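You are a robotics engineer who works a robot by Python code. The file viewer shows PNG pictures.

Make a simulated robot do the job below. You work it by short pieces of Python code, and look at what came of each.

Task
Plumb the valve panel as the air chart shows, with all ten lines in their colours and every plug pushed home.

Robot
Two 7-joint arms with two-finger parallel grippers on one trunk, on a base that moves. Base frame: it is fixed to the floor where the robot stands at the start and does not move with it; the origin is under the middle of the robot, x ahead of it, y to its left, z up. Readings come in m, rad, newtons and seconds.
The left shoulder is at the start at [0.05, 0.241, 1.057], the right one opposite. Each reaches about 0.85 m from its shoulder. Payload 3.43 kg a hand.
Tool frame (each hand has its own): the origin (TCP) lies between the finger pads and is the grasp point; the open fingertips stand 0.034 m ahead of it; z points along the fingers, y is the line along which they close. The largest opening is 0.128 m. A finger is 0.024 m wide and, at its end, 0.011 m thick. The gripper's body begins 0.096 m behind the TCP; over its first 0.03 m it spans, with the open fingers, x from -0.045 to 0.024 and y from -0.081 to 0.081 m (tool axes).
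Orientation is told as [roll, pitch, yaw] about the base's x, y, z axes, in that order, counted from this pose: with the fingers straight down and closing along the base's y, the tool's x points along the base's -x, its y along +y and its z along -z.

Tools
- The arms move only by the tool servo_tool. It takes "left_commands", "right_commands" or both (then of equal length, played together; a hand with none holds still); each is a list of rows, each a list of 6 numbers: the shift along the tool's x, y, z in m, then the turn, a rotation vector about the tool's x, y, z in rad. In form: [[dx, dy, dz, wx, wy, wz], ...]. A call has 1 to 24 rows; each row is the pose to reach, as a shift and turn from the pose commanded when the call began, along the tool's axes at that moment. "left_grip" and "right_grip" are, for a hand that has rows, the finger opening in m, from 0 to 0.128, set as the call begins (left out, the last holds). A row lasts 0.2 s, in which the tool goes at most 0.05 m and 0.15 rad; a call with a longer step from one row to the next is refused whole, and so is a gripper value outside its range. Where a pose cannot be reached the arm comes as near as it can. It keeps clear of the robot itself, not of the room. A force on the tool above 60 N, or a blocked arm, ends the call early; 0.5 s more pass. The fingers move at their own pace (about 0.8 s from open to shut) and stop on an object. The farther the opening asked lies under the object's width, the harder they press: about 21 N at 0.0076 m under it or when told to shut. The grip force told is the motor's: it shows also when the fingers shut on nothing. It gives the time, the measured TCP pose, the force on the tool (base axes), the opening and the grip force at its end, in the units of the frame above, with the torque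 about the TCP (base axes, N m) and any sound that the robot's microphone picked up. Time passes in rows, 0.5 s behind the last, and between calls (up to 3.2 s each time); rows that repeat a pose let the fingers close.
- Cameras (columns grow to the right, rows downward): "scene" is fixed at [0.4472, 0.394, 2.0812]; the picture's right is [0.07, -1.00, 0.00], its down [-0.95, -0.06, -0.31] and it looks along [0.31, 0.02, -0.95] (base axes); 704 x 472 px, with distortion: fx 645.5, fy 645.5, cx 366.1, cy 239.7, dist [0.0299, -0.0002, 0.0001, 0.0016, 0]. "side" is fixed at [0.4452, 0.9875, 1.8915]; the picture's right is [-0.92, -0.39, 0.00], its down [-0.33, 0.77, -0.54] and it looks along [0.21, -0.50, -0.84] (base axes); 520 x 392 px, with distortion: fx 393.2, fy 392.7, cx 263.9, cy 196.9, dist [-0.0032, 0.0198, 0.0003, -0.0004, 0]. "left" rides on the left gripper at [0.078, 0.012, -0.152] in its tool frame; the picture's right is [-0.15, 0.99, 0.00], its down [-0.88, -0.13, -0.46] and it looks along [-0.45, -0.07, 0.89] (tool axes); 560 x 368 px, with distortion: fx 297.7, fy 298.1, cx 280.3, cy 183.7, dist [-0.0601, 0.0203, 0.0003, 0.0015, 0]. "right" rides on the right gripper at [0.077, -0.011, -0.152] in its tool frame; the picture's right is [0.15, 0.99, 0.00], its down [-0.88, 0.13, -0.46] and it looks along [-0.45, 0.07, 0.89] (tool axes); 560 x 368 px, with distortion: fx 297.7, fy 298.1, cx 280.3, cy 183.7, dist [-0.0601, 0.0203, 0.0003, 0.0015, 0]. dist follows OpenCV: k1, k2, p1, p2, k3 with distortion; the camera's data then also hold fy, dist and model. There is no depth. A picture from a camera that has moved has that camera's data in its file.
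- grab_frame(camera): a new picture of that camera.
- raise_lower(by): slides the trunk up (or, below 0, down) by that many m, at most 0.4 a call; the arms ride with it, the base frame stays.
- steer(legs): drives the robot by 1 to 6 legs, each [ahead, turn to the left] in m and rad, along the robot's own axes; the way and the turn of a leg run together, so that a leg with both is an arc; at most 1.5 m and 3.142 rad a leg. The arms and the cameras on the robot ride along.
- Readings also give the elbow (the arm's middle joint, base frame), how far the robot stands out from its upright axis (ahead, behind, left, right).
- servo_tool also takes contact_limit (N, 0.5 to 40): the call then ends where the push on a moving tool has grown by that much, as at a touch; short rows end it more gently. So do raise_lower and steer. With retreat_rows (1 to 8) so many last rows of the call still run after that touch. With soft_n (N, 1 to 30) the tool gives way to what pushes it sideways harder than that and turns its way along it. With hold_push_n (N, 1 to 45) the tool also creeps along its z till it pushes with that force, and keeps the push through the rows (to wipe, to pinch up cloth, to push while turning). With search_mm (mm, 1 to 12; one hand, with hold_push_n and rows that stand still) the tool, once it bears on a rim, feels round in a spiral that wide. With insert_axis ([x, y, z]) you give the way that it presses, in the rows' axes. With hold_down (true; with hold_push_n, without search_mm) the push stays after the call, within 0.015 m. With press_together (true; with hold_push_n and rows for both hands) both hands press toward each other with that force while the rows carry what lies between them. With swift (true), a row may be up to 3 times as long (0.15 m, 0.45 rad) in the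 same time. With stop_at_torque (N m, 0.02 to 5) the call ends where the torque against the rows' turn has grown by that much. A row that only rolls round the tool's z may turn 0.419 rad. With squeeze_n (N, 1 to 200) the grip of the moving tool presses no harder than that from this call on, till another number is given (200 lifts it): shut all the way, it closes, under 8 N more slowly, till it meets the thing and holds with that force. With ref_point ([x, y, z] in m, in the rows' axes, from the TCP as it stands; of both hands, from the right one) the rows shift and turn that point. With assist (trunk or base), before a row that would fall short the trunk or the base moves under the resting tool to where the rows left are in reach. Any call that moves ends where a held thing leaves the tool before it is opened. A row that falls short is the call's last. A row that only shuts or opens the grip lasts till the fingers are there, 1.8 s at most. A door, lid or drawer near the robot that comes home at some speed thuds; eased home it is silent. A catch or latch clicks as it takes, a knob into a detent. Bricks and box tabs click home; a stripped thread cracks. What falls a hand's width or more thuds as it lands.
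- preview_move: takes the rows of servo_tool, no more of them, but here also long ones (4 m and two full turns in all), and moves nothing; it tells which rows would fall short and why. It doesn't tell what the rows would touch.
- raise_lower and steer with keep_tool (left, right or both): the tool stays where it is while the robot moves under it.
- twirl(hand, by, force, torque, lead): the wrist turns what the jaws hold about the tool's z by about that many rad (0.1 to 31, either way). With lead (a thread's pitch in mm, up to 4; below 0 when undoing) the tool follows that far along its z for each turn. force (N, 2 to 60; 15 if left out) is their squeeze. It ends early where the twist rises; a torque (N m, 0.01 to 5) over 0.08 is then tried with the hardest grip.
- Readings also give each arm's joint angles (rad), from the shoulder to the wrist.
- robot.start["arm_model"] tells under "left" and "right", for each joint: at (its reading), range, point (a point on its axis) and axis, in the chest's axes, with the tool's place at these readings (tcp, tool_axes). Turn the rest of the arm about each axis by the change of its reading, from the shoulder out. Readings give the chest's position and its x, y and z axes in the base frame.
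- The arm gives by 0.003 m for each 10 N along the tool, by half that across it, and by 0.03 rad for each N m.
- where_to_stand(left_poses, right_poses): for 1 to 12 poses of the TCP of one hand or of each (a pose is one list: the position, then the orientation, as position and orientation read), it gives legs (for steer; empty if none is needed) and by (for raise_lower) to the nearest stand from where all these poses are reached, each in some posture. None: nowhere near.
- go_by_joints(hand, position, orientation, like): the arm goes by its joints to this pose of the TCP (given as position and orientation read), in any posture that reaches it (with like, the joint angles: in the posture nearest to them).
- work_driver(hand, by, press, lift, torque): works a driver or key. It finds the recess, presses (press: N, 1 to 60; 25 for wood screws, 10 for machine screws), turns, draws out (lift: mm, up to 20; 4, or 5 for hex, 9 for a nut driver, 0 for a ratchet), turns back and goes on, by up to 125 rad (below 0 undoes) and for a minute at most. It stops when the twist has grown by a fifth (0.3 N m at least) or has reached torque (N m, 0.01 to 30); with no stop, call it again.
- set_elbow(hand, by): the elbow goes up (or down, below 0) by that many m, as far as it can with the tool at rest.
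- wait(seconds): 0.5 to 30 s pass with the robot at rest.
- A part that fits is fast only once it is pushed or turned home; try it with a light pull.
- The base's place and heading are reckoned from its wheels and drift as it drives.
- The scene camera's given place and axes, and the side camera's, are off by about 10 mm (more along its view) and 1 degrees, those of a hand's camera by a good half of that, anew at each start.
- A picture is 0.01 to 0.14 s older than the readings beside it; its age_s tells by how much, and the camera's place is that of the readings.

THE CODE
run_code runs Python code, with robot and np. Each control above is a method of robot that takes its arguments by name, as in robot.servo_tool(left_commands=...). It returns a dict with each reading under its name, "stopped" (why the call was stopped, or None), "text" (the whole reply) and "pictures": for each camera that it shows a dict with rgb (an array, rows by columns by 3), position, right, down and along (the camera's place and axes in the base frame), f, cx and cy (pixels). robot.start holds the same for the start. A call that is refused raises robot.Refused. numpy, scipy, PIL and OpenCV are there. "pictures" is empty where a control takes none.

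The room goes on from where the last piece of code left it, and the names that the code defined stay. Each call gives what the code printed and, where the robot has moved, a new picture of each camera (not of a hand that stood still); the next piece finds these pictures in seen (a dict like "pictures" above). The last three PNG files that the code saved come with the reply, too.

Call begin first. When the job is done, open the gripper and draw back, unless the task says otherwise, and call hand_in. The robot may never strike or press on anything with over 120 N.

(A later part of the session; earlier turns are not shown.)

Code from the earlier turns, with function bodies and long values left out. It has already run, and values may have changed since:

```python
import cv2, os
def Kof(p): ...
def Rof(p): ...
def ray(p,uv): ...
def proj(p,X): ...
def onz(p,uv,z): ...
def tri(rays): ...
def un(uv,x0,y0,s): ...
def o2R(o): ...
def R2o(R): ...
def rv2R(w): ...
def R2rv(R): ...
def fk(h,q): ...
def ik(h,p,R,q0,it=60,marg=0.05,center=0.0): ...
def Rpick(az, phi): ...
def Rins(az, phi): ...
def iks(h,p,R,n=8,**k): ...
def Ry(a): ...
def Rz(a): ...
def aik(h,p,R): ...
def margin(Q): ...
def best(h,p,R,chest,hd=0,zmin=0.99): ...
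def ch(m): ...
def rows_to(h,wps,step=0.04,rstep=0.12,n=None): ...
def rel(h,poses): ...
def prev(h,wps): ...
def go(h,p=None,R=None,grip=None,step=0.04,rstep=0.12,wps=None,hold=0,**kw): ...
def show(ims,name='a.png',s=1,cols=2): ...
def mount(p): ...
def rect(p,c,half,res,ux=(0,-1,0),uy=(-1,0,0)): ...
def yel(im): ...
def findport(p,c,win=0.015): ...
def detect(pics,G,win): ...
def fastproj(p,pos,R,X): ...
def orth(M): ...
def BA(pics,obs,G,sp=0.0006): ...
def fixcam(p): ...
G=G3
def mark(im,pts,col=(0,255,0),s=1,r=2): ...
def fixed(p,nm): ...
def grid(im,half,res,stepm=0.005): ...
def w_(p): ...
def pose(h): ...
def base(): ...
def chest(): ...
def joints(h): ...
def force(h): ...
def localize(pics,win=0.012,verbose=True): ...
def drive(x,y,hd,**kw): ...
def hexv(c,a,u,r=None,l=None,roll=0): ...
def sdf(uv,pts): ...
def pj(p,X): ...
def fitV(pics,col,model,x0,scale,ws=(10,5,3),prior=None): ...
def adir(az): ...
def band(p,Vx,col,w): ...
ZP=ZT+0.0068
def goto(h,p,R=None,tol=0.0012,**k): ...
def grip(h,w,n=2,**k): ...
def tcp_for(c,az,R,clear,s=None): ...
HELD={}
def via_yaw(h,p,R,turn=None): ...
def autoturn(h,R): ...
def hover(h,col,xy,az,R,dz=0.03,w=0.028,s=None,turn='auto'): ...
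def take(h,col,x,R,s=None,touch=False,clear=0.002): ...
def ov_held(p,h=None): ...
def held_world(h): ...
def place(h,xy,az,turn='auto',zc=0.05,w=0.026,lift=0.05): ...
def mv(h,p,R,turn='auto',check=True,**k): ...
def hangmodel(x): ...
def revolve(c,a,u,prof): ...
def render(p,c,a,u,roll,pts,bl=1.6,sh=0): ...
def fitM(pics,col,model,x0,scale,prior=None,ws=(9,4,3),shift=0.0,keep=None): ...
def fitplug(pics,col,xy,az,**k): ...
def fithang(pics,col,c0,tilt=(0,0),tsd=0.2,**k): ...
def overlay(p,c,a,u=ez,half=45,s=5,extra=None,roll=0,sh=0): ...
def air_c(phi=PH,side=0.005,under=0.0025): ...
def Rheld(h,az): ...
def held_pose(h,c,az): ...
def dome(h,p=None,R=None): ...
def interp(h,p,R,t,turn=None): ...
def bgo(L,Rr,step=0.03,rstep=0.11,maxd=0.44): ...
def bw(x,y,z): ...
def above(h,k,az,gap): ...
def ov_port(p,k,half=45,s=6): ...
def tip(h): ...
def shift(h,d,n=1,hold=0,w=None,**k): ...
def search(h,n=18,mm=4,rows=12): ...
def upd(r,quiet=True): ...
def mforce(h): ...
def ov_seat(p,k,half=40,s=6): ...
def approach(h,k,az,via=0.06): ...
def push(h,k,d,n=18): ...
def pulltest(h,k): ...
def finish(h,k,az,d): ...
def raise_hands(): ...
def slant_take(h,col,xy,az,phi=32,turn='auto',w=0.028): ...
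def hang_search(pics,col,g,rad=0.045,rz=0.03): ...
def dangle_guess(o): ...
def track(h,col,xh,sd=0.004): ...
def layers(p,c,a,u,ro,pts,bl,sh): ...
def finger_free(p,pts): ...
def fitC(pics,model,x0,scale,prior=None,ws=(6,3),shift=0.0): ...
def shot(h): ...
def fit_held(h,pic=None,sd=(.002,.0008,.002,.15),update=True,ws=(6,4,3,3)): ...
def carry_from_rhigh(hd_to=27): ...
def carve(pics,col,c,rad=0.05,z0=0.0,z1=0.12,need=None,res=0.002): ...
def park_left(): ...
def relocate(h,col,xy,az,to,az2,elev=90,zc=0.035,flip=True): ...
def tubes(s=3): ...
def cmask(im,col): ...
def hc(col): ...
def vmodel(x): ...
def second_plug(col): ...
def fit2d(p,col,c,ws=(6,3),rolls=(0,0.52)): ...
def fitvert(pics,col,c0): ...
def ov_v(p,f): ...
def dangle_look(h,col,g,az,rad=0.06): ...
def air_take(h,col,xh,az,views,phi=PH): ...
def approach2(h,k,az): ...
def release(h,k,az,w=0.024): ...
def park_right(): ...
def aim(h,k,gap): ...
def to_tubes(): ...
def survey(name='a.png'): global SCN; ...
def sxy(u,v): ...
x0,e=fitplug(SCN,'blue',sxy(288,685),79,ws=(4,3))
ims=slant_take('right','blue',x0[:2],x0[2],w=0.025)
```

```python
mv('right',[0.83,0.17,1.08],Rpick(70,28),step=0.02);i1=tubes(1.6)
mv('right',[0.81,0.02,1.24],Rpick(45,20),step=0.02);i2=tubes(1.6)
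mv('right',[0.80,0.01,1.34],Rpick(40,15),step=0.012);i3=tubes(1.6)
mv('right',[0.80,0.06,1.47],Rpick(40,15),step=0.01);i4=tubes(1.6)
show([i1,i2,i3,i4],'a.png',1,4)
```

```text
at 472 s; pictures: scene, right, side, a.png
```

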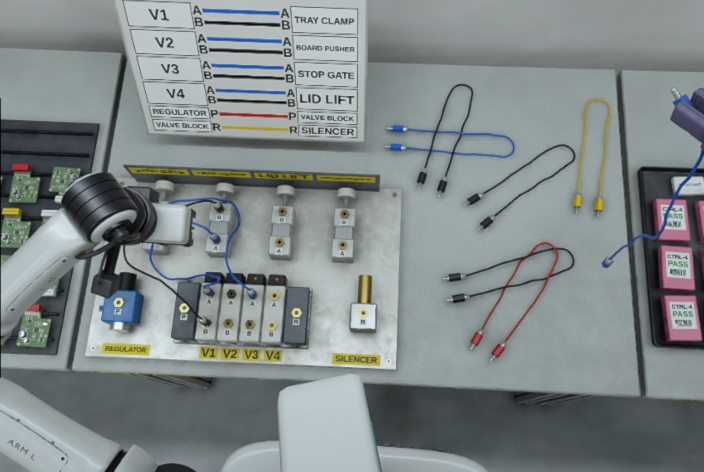

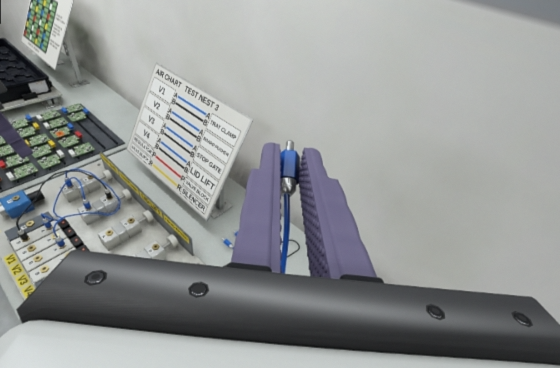

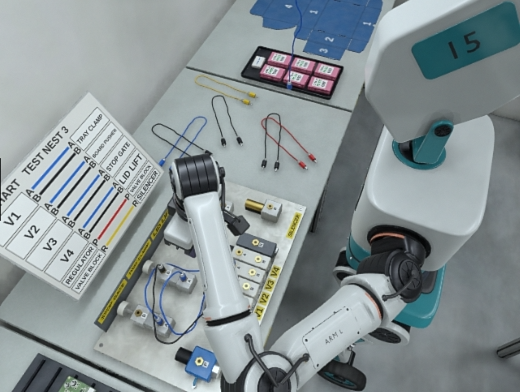

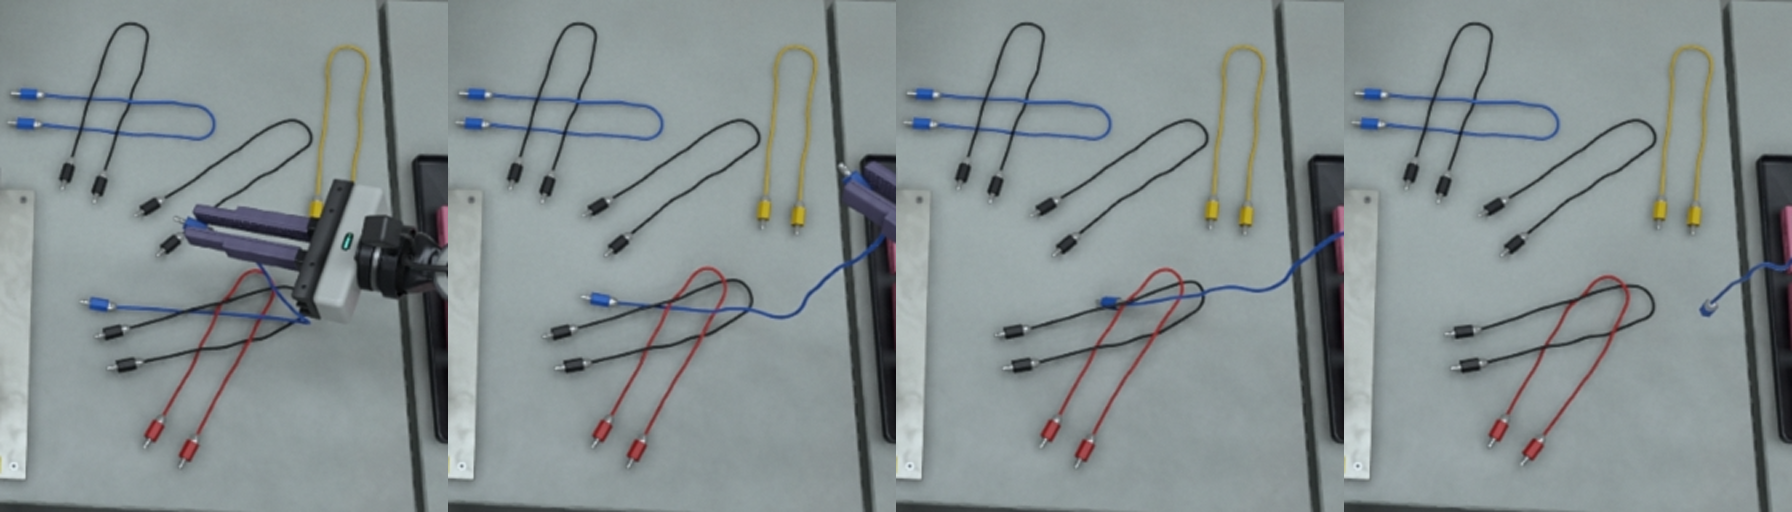

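```python
xh,v,ims=second_plug('blue');show(ims,'a.png',1,4)
```

```text
OFF left 0.0042 0.003
search [0.7609 0.3237 0.9812] [0.7858 0.7353] fit [0.7608 0.3247 0.9805 0.4574] 0.09 ray err mm [0.4 0.4] vs guess mm [12. 15. -5.]
in tool err mm [ 2.1 -3.1 -2. ] rms 0.1 ray err [1.7 0.6 0.7 1.3]
grip 0.0131 21.1
at 495 s; pictures: scene, right, left, side, a.png
```

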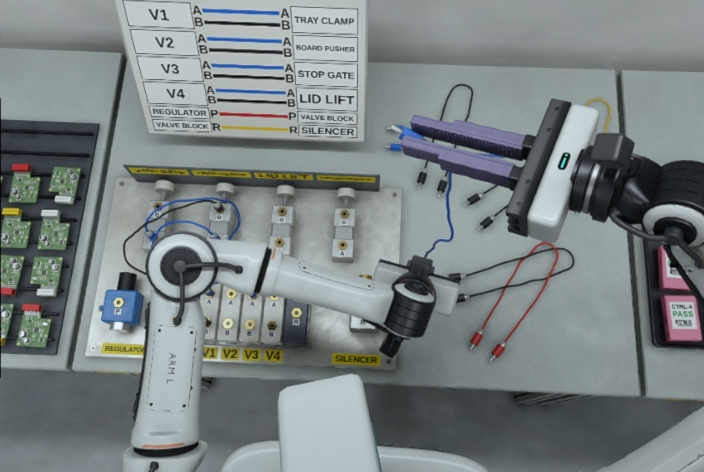

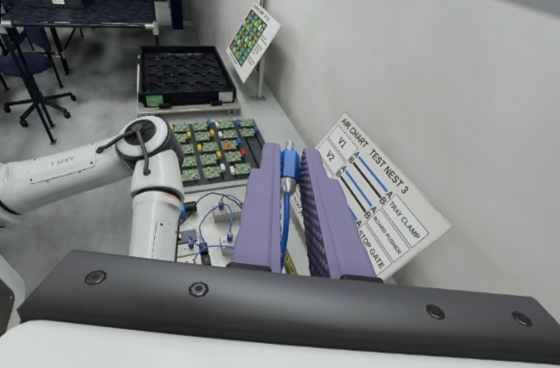

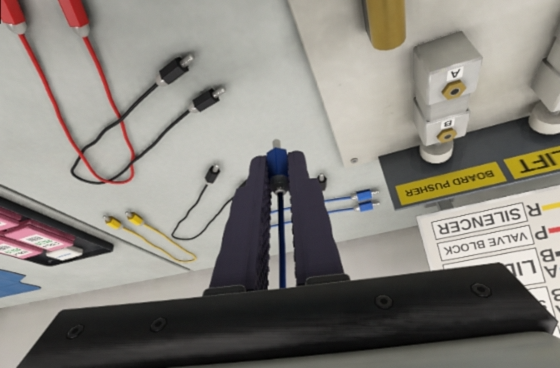

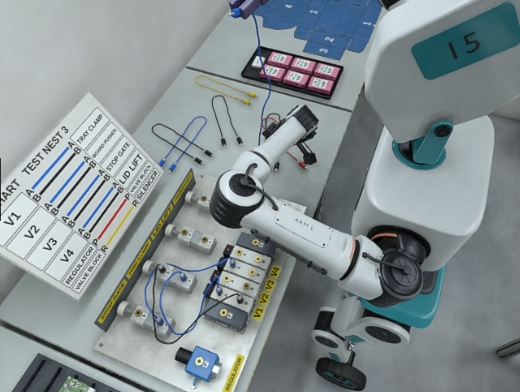

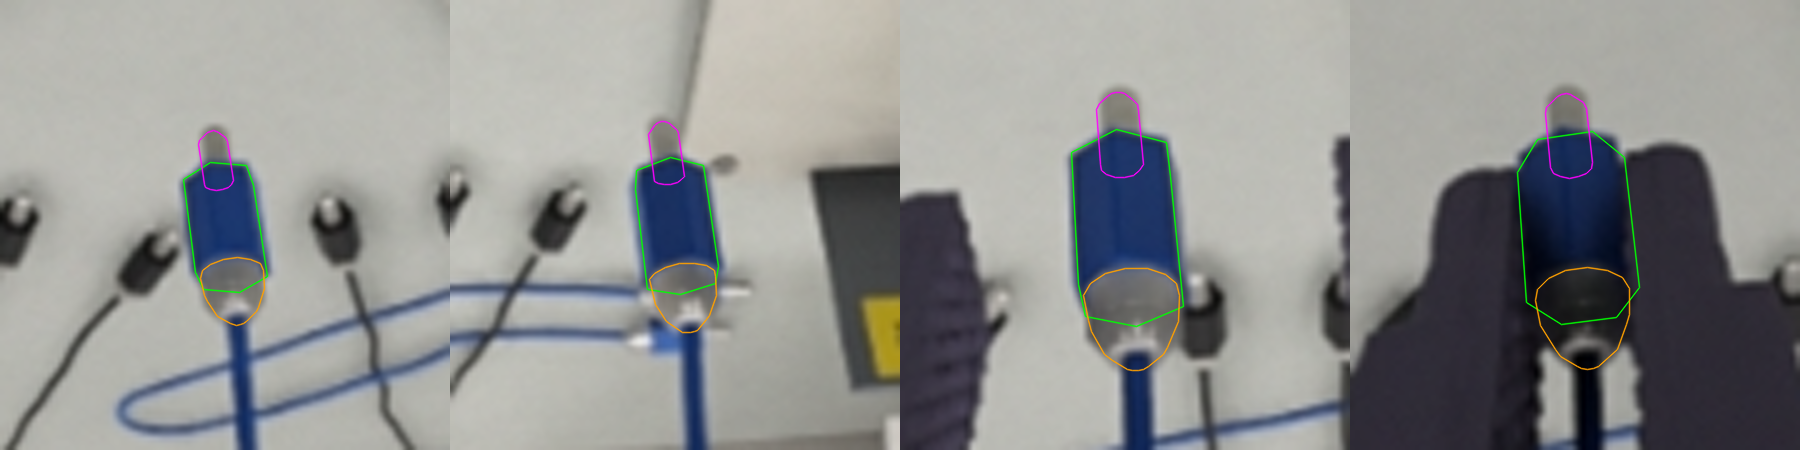

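```python
HELD['left']['c']=HELD['left']['c']+[0.0004,0.0003,0]
carry_from_rhigh(22)
bgo(above('left','C3A',-5,0.13),held_pose('right',[0.78,0.33,1.13],5))
go('left',*above('left','C3A',-5,0.04),step=0.02)
d,pic,f=approach2('left','C3A',-5);show([ov_port(pic,'C3A')],'a.png')
```

```text
[ 2.169  0.66  -1.553  1.977 -1.504  1.651 -1.74 ] [ 2.314  0.864 -1.662  2.155 -1.414  1.464 -2.007]
base [ 0.3065  0.4003 20.8822]
localize ['C3A', 'C4A', 'RegP', 'C4B', 'C4A', 'V4A', 'V3B'] corr [-0.0004  0.0001  0.0042] res mm 0.83 base [ 0.3062  0.4004 21.1245]
aim C3A score 0.91 n 2 dev [-0.1 -0.3] move mm [-0.3 -0.1 -3.6]
aim C3A score 0.84 n 2 dev [0.8 0.1] move mm [ 1.1 -0.  -5.4]
at 511 s; pictures: scene, right, left, side, a.png
```

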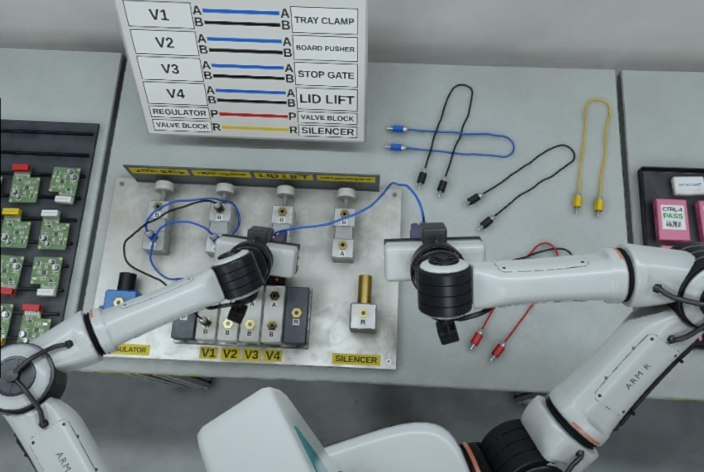

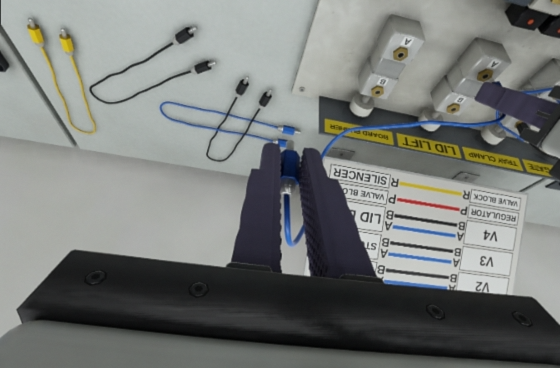

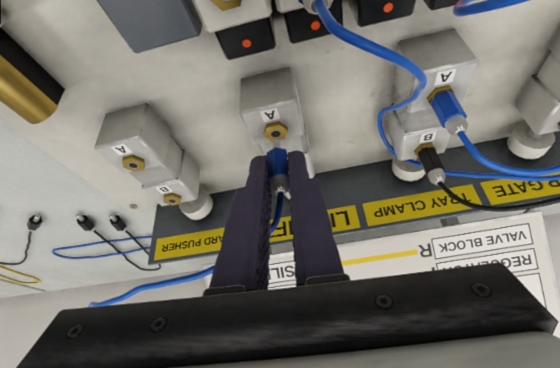

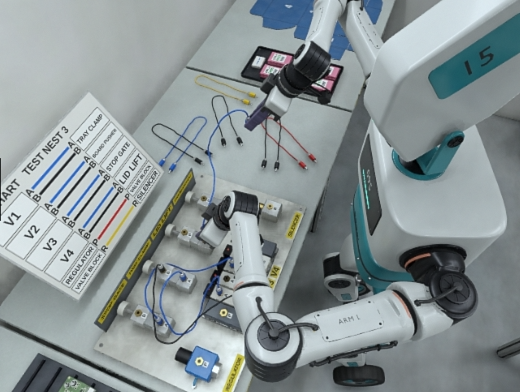

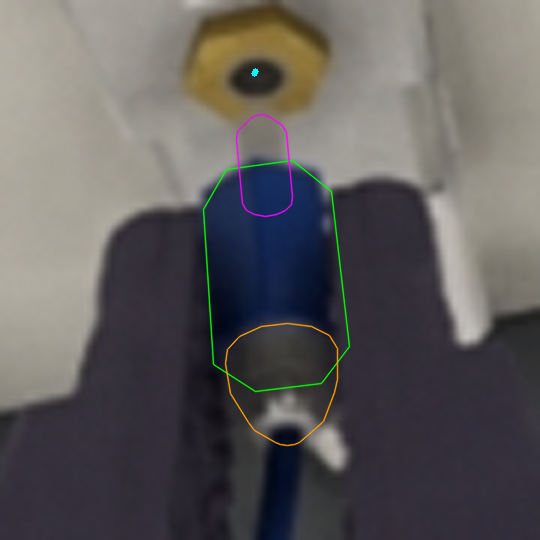

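```python
ims=finish('left','C3A',-5,d)
if 'left' not in HELD:
    park_left();mv('right',*above('right','V4A',0,0.13),step=0.025);go('right',*above('right','V4A',0,0.04),step=0.02)
    d,pic,f=approach2('right','V4A',0);ims.append(ov_port(pic,'V4A'))
show(ims,'a.png',1,3)
```

```text
STOP: stopped in row 12 (left hand): it sank and bears again, or is held from two sides; the commanded pose is now t
NOTE: the left tool went since the first touch: [0.0028, -0.0009, -0.0127]
NOTE: heard: snap
depth [  3.    0.1 -14.7] F [0.0999 0.2001 2.6   ] snap True
pull -4.8 rise mm -0.0
C3A DONE
aim V4A score 0.9 n 6 dev [1.3 2.3] move mm [ 1.8  0.9 -5.8]
aim V4A score 0.87 n 6 dev [-0.7  0.3] move mm [-1.4 -0.3 -2.9]
at 533 s; pictures: scene, right, left, side, a.png
```

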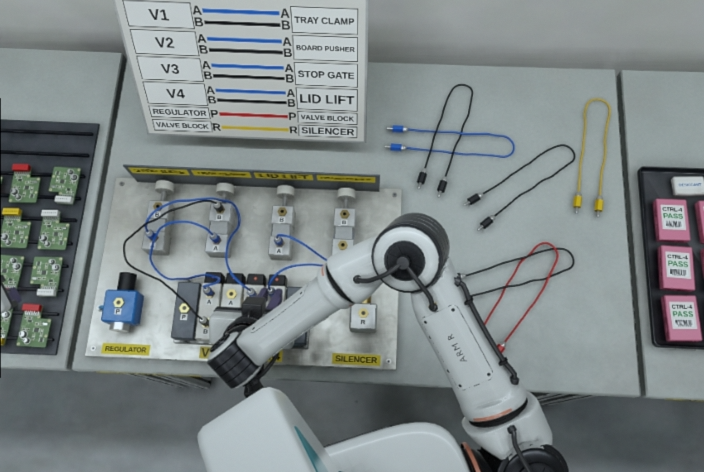

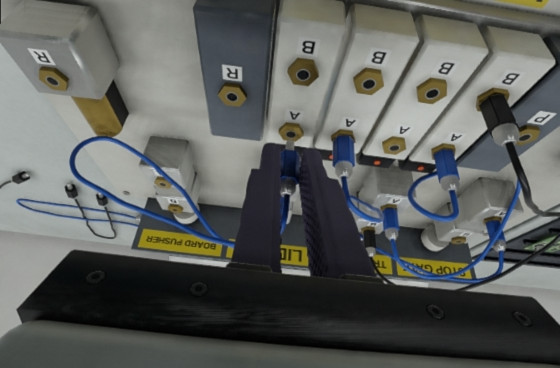

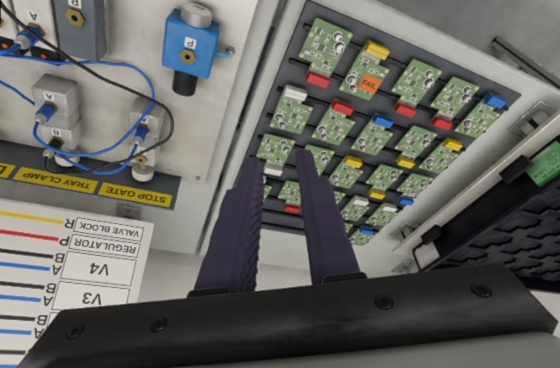

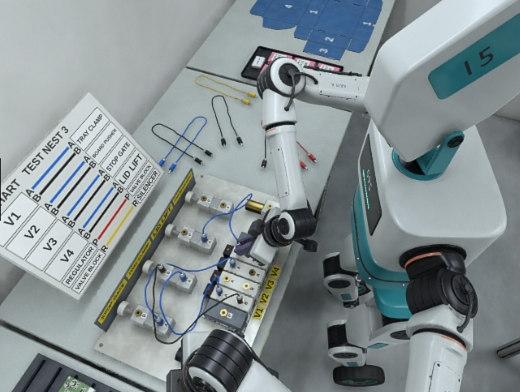

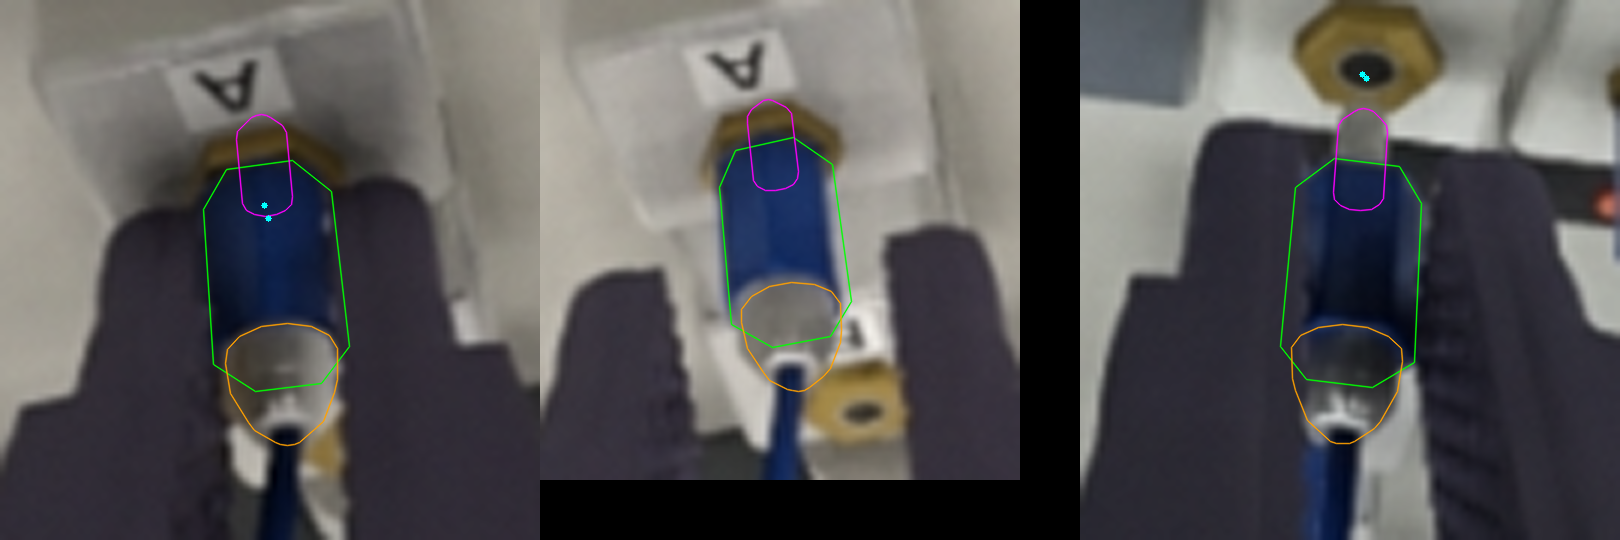

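```python
ims=finish('right','V4A',0,d);show(ims,'b.png')
if not HELD: to_tubes();survey()
```

```text
STOP: stopped in row 12 (right hand): it sank and bears again, or is held from two sides; the commanded pose is now 
NOTE: the right tool went since the first touch: [-0.0017, 0.0003, -0.0101]
NOTE: heard: snap
depth [  2.1   0.6 -12.6] F [-0.7001  0.0995  2.9   ] snap True
pull -7.4 rise mm -0.2
V4A DONE
base [0.3079 0.4001 0.5553]
localize ['P', 'V3B', 'V4B', 'R'] corr [ 0.     -0.0003 -0.006 ] res mm 0.32 base [0.3079 0.3998 0.2118]
at 550 s; pictures: scene, right, left, side, b.png, a.png
```

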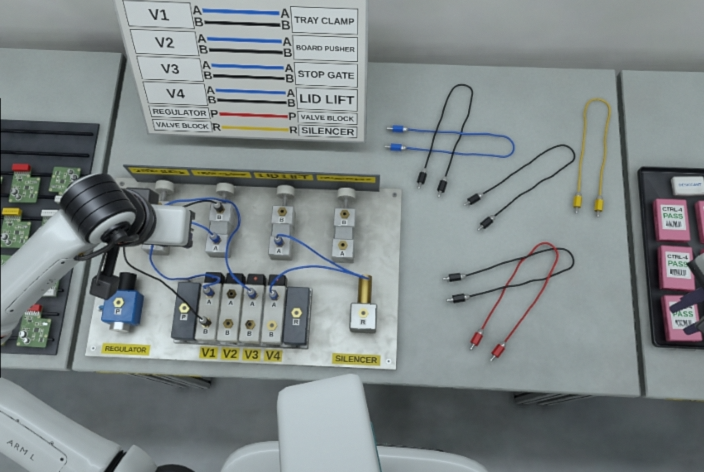

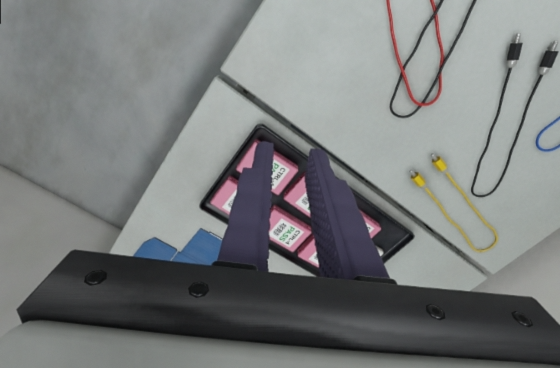

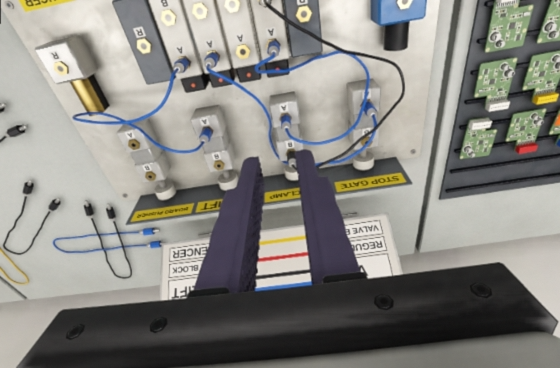

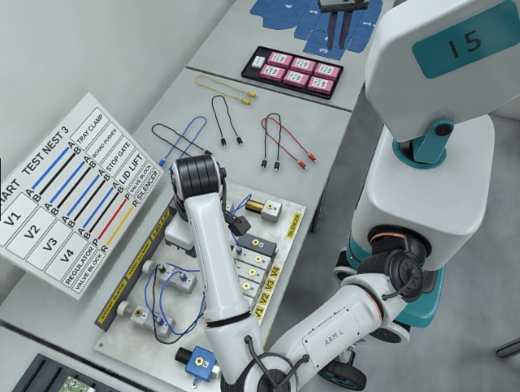

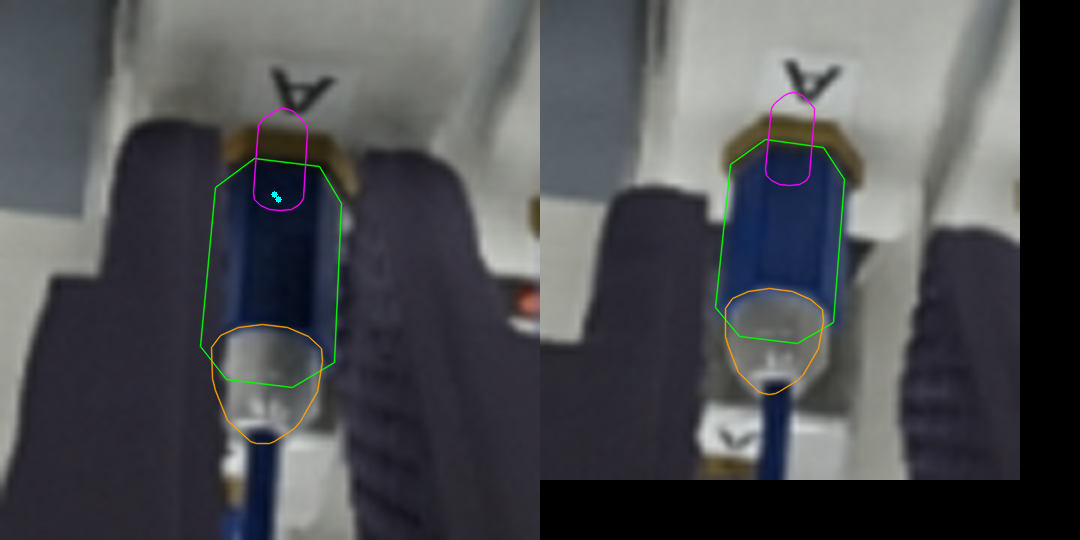

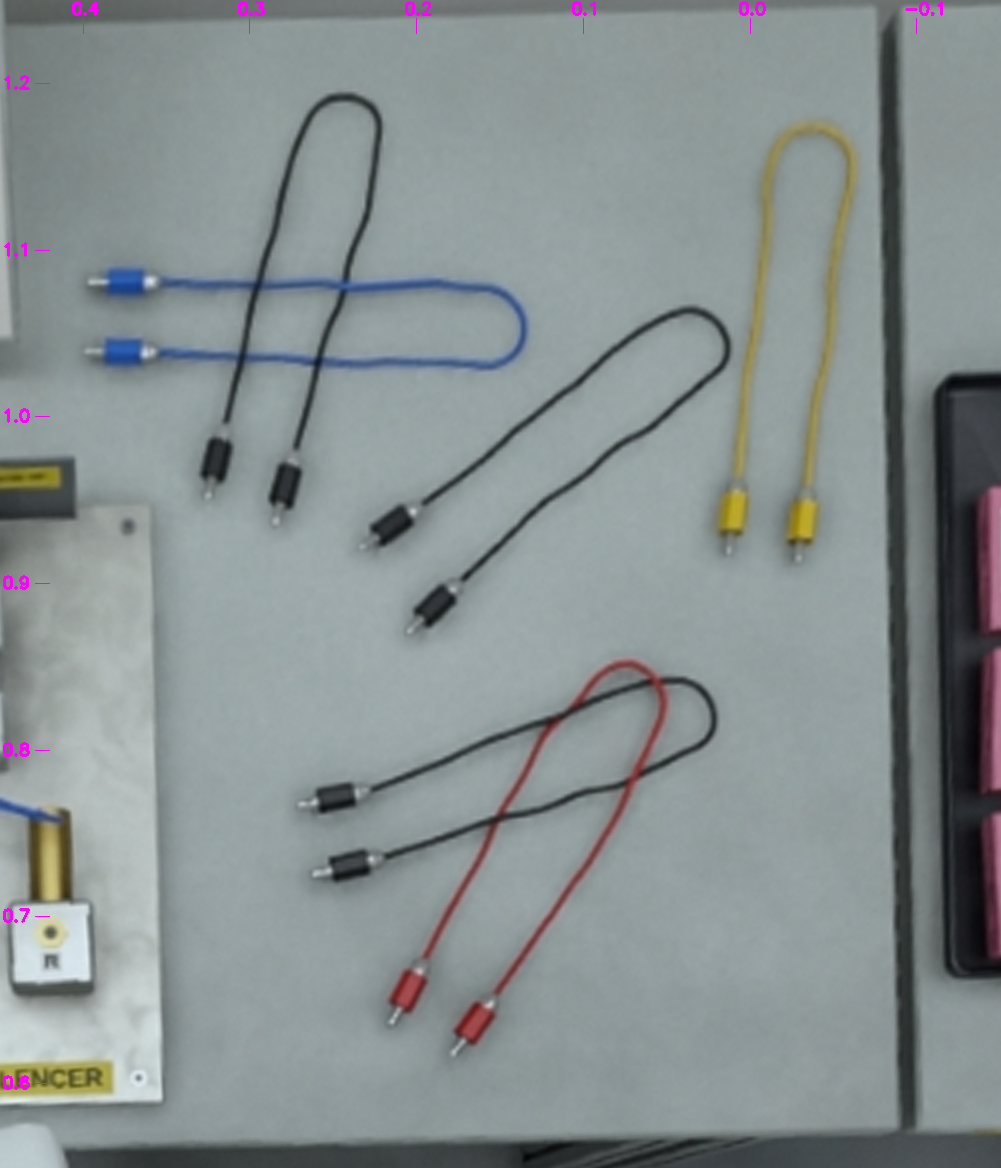

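```python
x0,e=fitplug(SCN,'black',sxy(335,797),101,ws=(4,3));print(x0,e)
ims=slant_take('right','black',x0[:2],x0[2],w=0.027);show(ims,'a.png',1,3);print(joints('right'))
if 'right' in HELD:
    mv('right',[0.76,0.31,0.98],Rpick(90,30),step=0.015);i1=tubes(1.6)
    mv('right',[0.76,0.29,1.12],Rpick(80,25),step=0.02);i2=tubes(1.6)
    mv('right',[0.76,0.24,1.30],Rpick(70,20),step=0.02);i3=tubes(1.6)
    mv('right',[0.76,0.24,1.47],Rpick(65,15),step=0.012);i4=tubes(1.6)
    show([i1,i2,i3,i4],'b.png',1,4)
```

```text
[  0.7713   0.2491 100.4393] 0.11900730318703764
plug [  0.7723   0.2486 101.1176] rms 0.15 moved mm [ 1.1 -0.6]
STOP: stopped in row 10 (right hand): the force on the tool changed by as much as was asked; the commanded pose now 
touch dz mm -2.2
in tool [-0.0056  0.0006  0.0331] [ 0.5293 -0.0081  0.8484] rms 0.13 s mm -2.6
grip 0.0145 20.7
[ 1.552  0.925 -2.018  1.393 -0.349  1.121 -1.859]
OFF right 0.0035 0.003
at 570 s; pictures: scene, right, side, a.png, b.png
```

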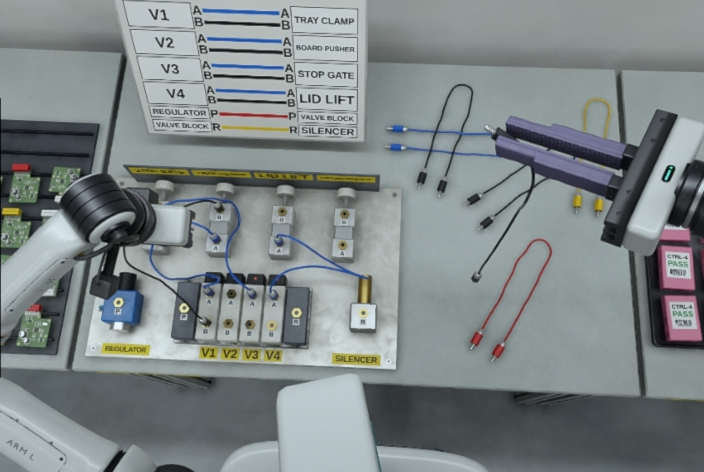

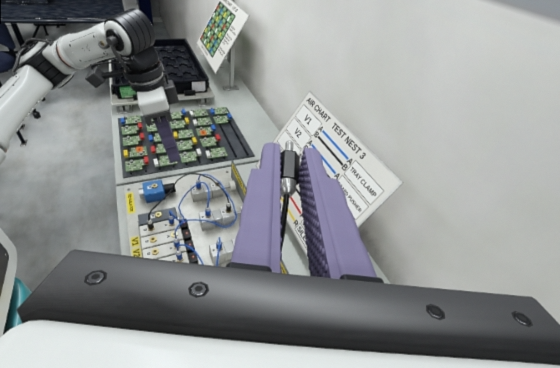

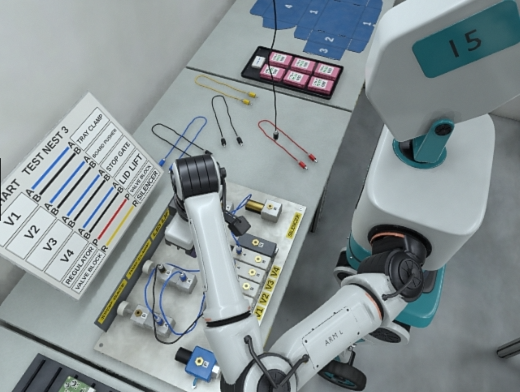

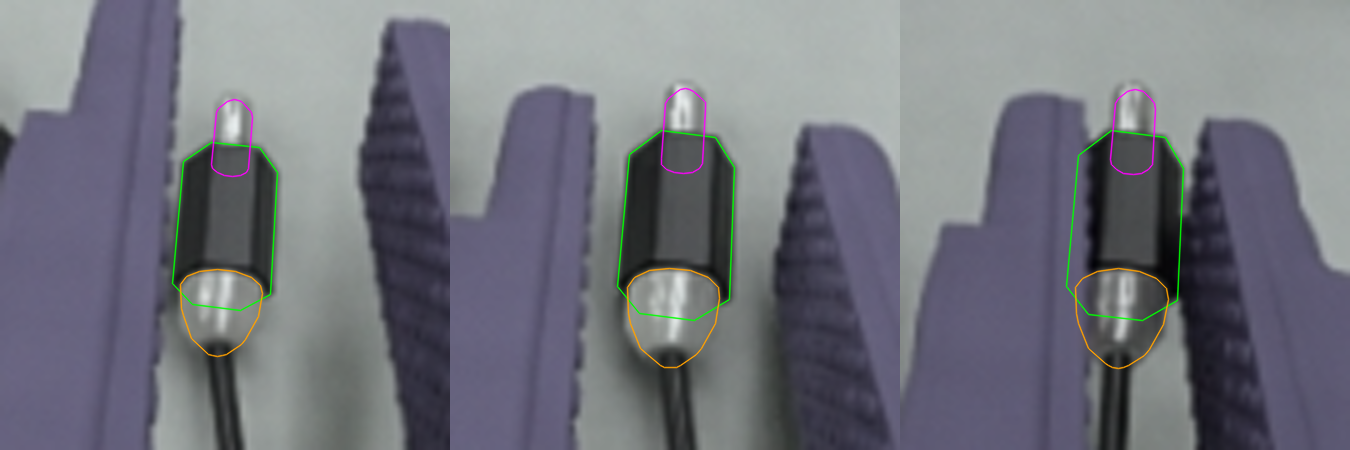

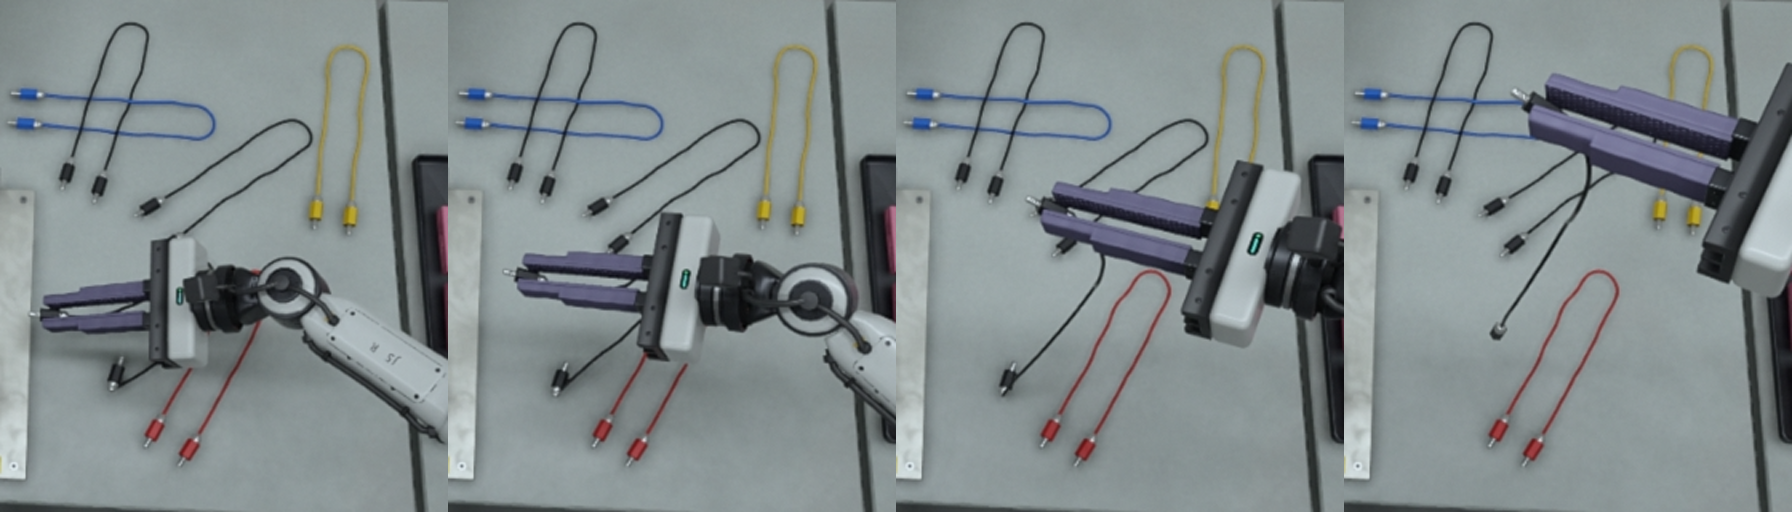

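```python
def second_plug(col):
    mv('right',[0.755,0.325,1.485],Rpick(70,15),step=0.018);upd(robot.wait(seconds=6))
    g=dangle_guess('right')+[-0.003,-0.012,0.002]
    xh,v,ok,ims=dangle_look('left',col,g,-25)
    if ok: ims+=air_take('left',col,xh,-10,v)
    else: show(v,'b.png')
    return xh,v,ims
xh,v,ims=second_plug('black');show(ims,'a.png',1,4)
```

```text
OFF left 0.0033 0.007
search [0.7437 0.296  1.0053] [0.7476 0.8131] fit [0.743  0.2959 1.0055 0.253 ] 0.13 ray err mm [1.2 1.2] vs guess mm [-7. -8.  8.]
in tool err mm [ 1.3 -0.   0.6] rms 0.13 ray err [1.3 1.1 0.6 0.5]
grip 0.0147 21.2
at 586 s; pictures: scene, right, left, side, a.png
```

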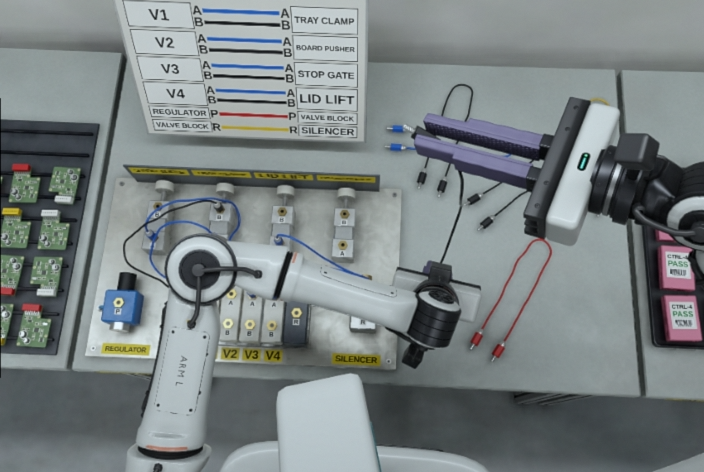

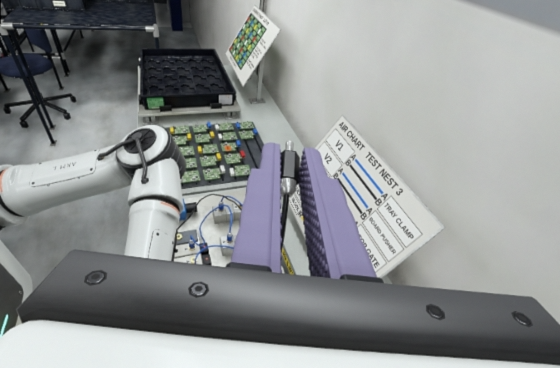

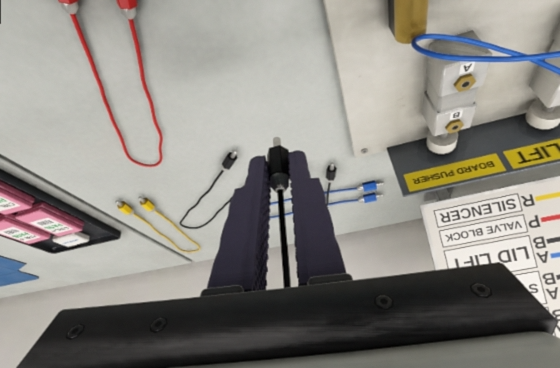

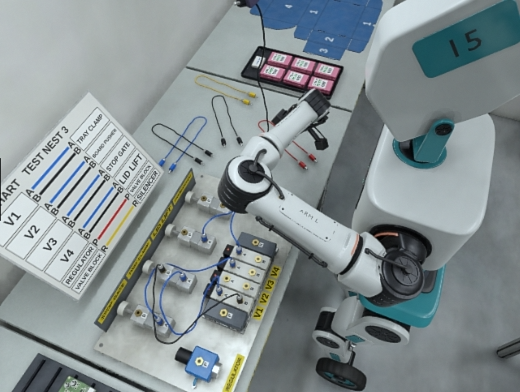

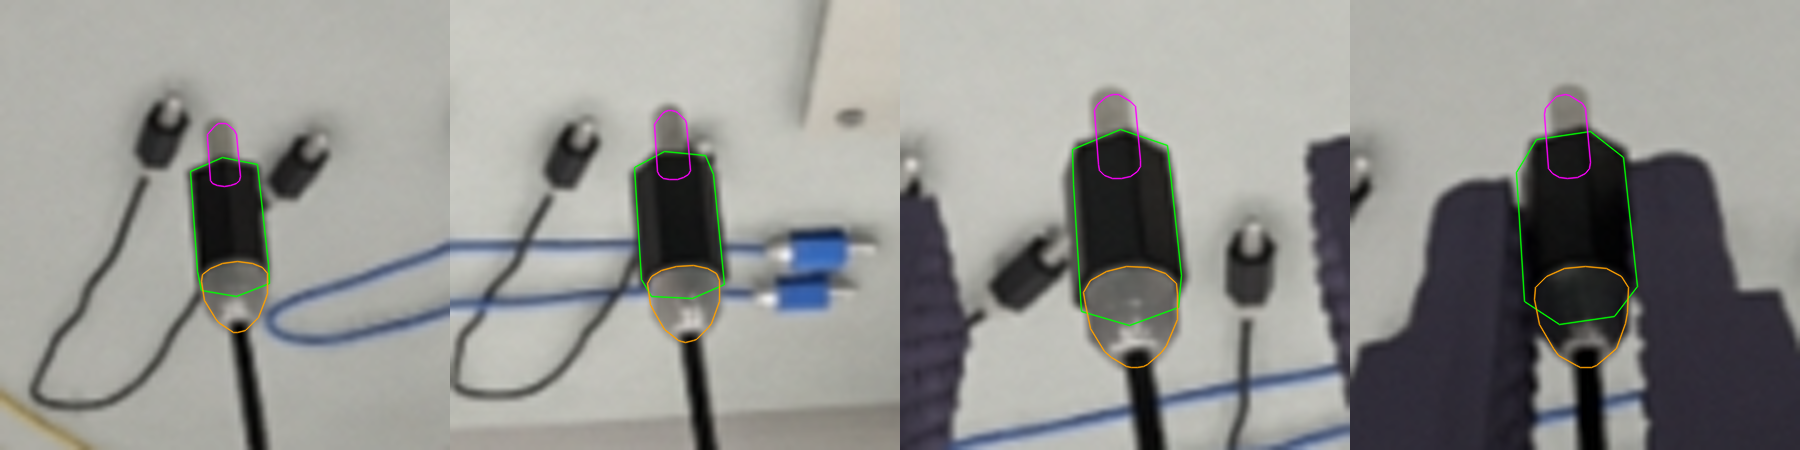

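```python
HELD['left']['c']=HELD['left']['c']+[0.0004,0.0003,0]
carry_from_rhigh(27)
sc_=fixed(shot('scene'),'scene');sd_=fixed(shot('side'),'side')
bgo(above('left','C1B',15,0.12),held_pose('right',[0.74,0.58,1.16],20));pl=shot('left')
def around(p,k,half=0.08,dz=0.0):
    im=rect(p,G[k]+[0,0,dz],half,half/280);cv2.circle(im,(280,280),5,(0,255,0),1);return im
show([around(sc_,'C1B'),around(sd_,'C1B'),around(pl,'C1B')],'a.png',1,3)
for col in ('blue',):
    Y=carve([sc_,sd_,pl],col,G['C1B'],rad=0.05)
    for y in np.arange(-0.05,0.05,0.01):
        s=Y[np.abs(Y[:,1]-y)<0.001]
        if len(s): print(col,round(y*1000),sorted(set(map(tuple,(np.round(s[:,[0,2]]/0.008)*8).astype(int).tolist()))))
```

```text
[ 2.129  0.646 -1.515  1.953 -1.518  1.674 -1.754] [ 2.436  0.878 -1.808  2.164 -1.375  1.372 -2.047]
base [ 0.3067  0.403  25.9376]
localize ['C4B', 'C4A', 'V2B', 'V3B'] corr [-0.001  -0.0036  0.0125] res mm 0.28 base [ 0.3057  0.3993 26.6526]
blue -50 [(-48, 32), (-48, 40), (-48, 48), (-48, 56), (-40, 16), (-40, 24), (-40, 32), (-40, 40), (-32, 0), (-32, 8), (-32, 16), (-16, 56), (-8, 40), (-8, 48), (-8, 56), (0, 32), (0, 40), (0, 48), (8, 24), (8, 32)]
blue -40 [(-48, 24), (-48, 32), (-48, 40), (-48, 48), (-40, 0), (-40, 8), (-40, 16), (-40, 24), (-16, 40), (-16, 48), (-16, 56), (-8, 32), (-8, 40), (-8, 48), (0, 24), (0, 32)]
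blue -30 [(-48, 16), (-48, 24), (-48, 32), (-24, 48), (-24, 56), (-16, 32), (-16, 40), (-16, 48), (-16, 56), (-8, 24), (-8, 32), (-8, 40)]
blue -20 [(-40, 56), (-40, 64), (-40, 72), (-32, 48), (-32, 56), (-32, 64), (-24, 32), (-24, 40), (-24, 48), (-24, 56), (-16, 32), (-16, 40)]
blue -10 [(-48, 48), (-48, 56), (-48, 64), (-40, 40), (-40, 48), (-40, 56), (-32, 40), (-32, 48)]
at 600 s; pictures: scene, right, left, side, a.png
```

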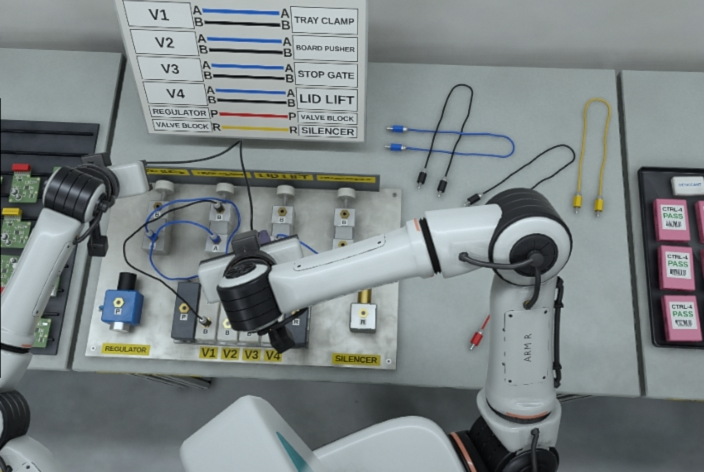

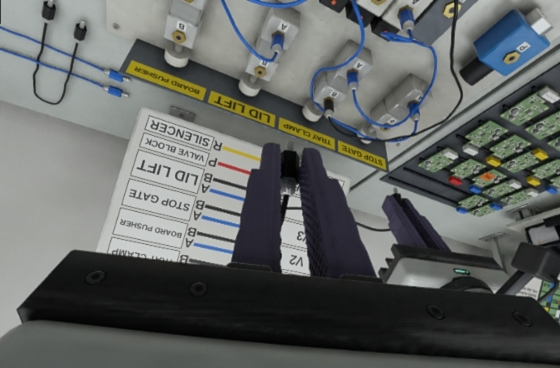

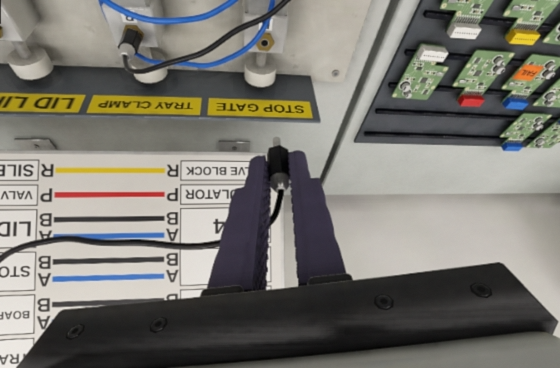

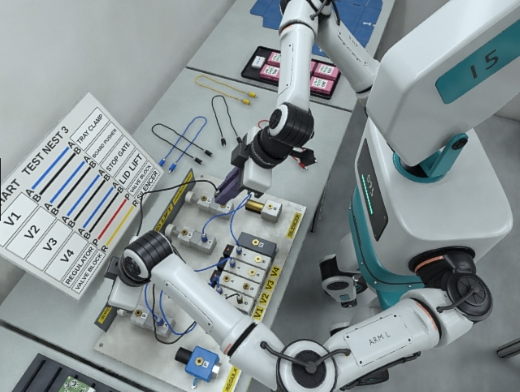

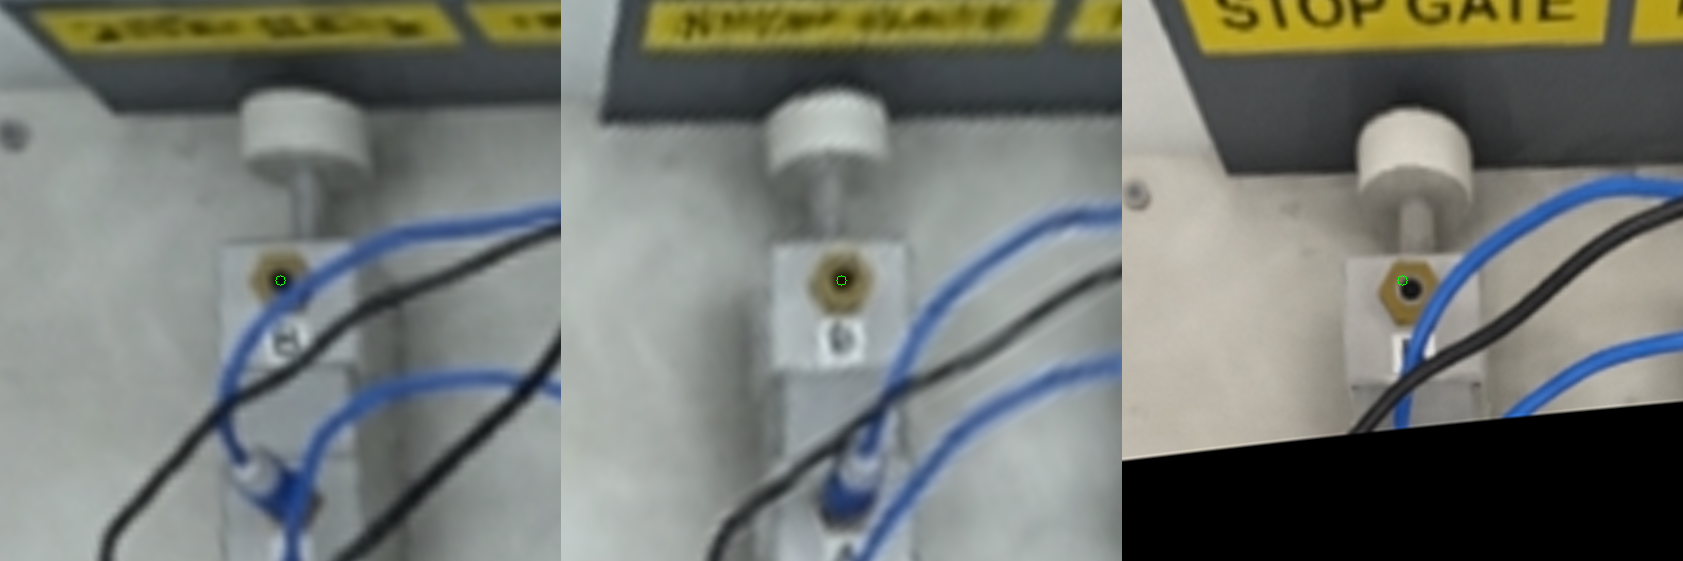

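```python
localize([pl],0.008)
for az in (-25,-15,-5,5):
    t=prev('left',[above('left','C1B',az,0.04),above('left','C1B',az,-0.015)])
    print(az,t[:80])
    if 'every row' in t: break
az=az+5;AZ=az
go('left',*above('left','C1B',AZ,0.04),step=0.02)
d,pic,f=approach2('left','C1B',AZ);show([ov_port(pic,'C1B')],'a.png');print(joints('left'))
```

```text
no ports seen
-25 left hand would fall short: row 2, 3 (row 2: joint 7 at its end (1 is at the sho
-15 left hand would fall short: row 2, 3 (row 2: joint 7 at its end (1 is at the sho
-5 left hand would fall short: row 2 (row 2: joint 7 at its end (1 is at the should
5 every row is in reach
aim C1B score None n 0 dev [0. 0.] move mm [ 2.2 -1.8 -4.5]
aim C1B score None n 0 dev [0. 0.] move mm [ 0.1  2.1 -4.2]
[ 1.576  0.459 -1.651  1.218 -1.792  1.045 -2.601]
at 603 s; pictures: scene, left, side, a.png
```

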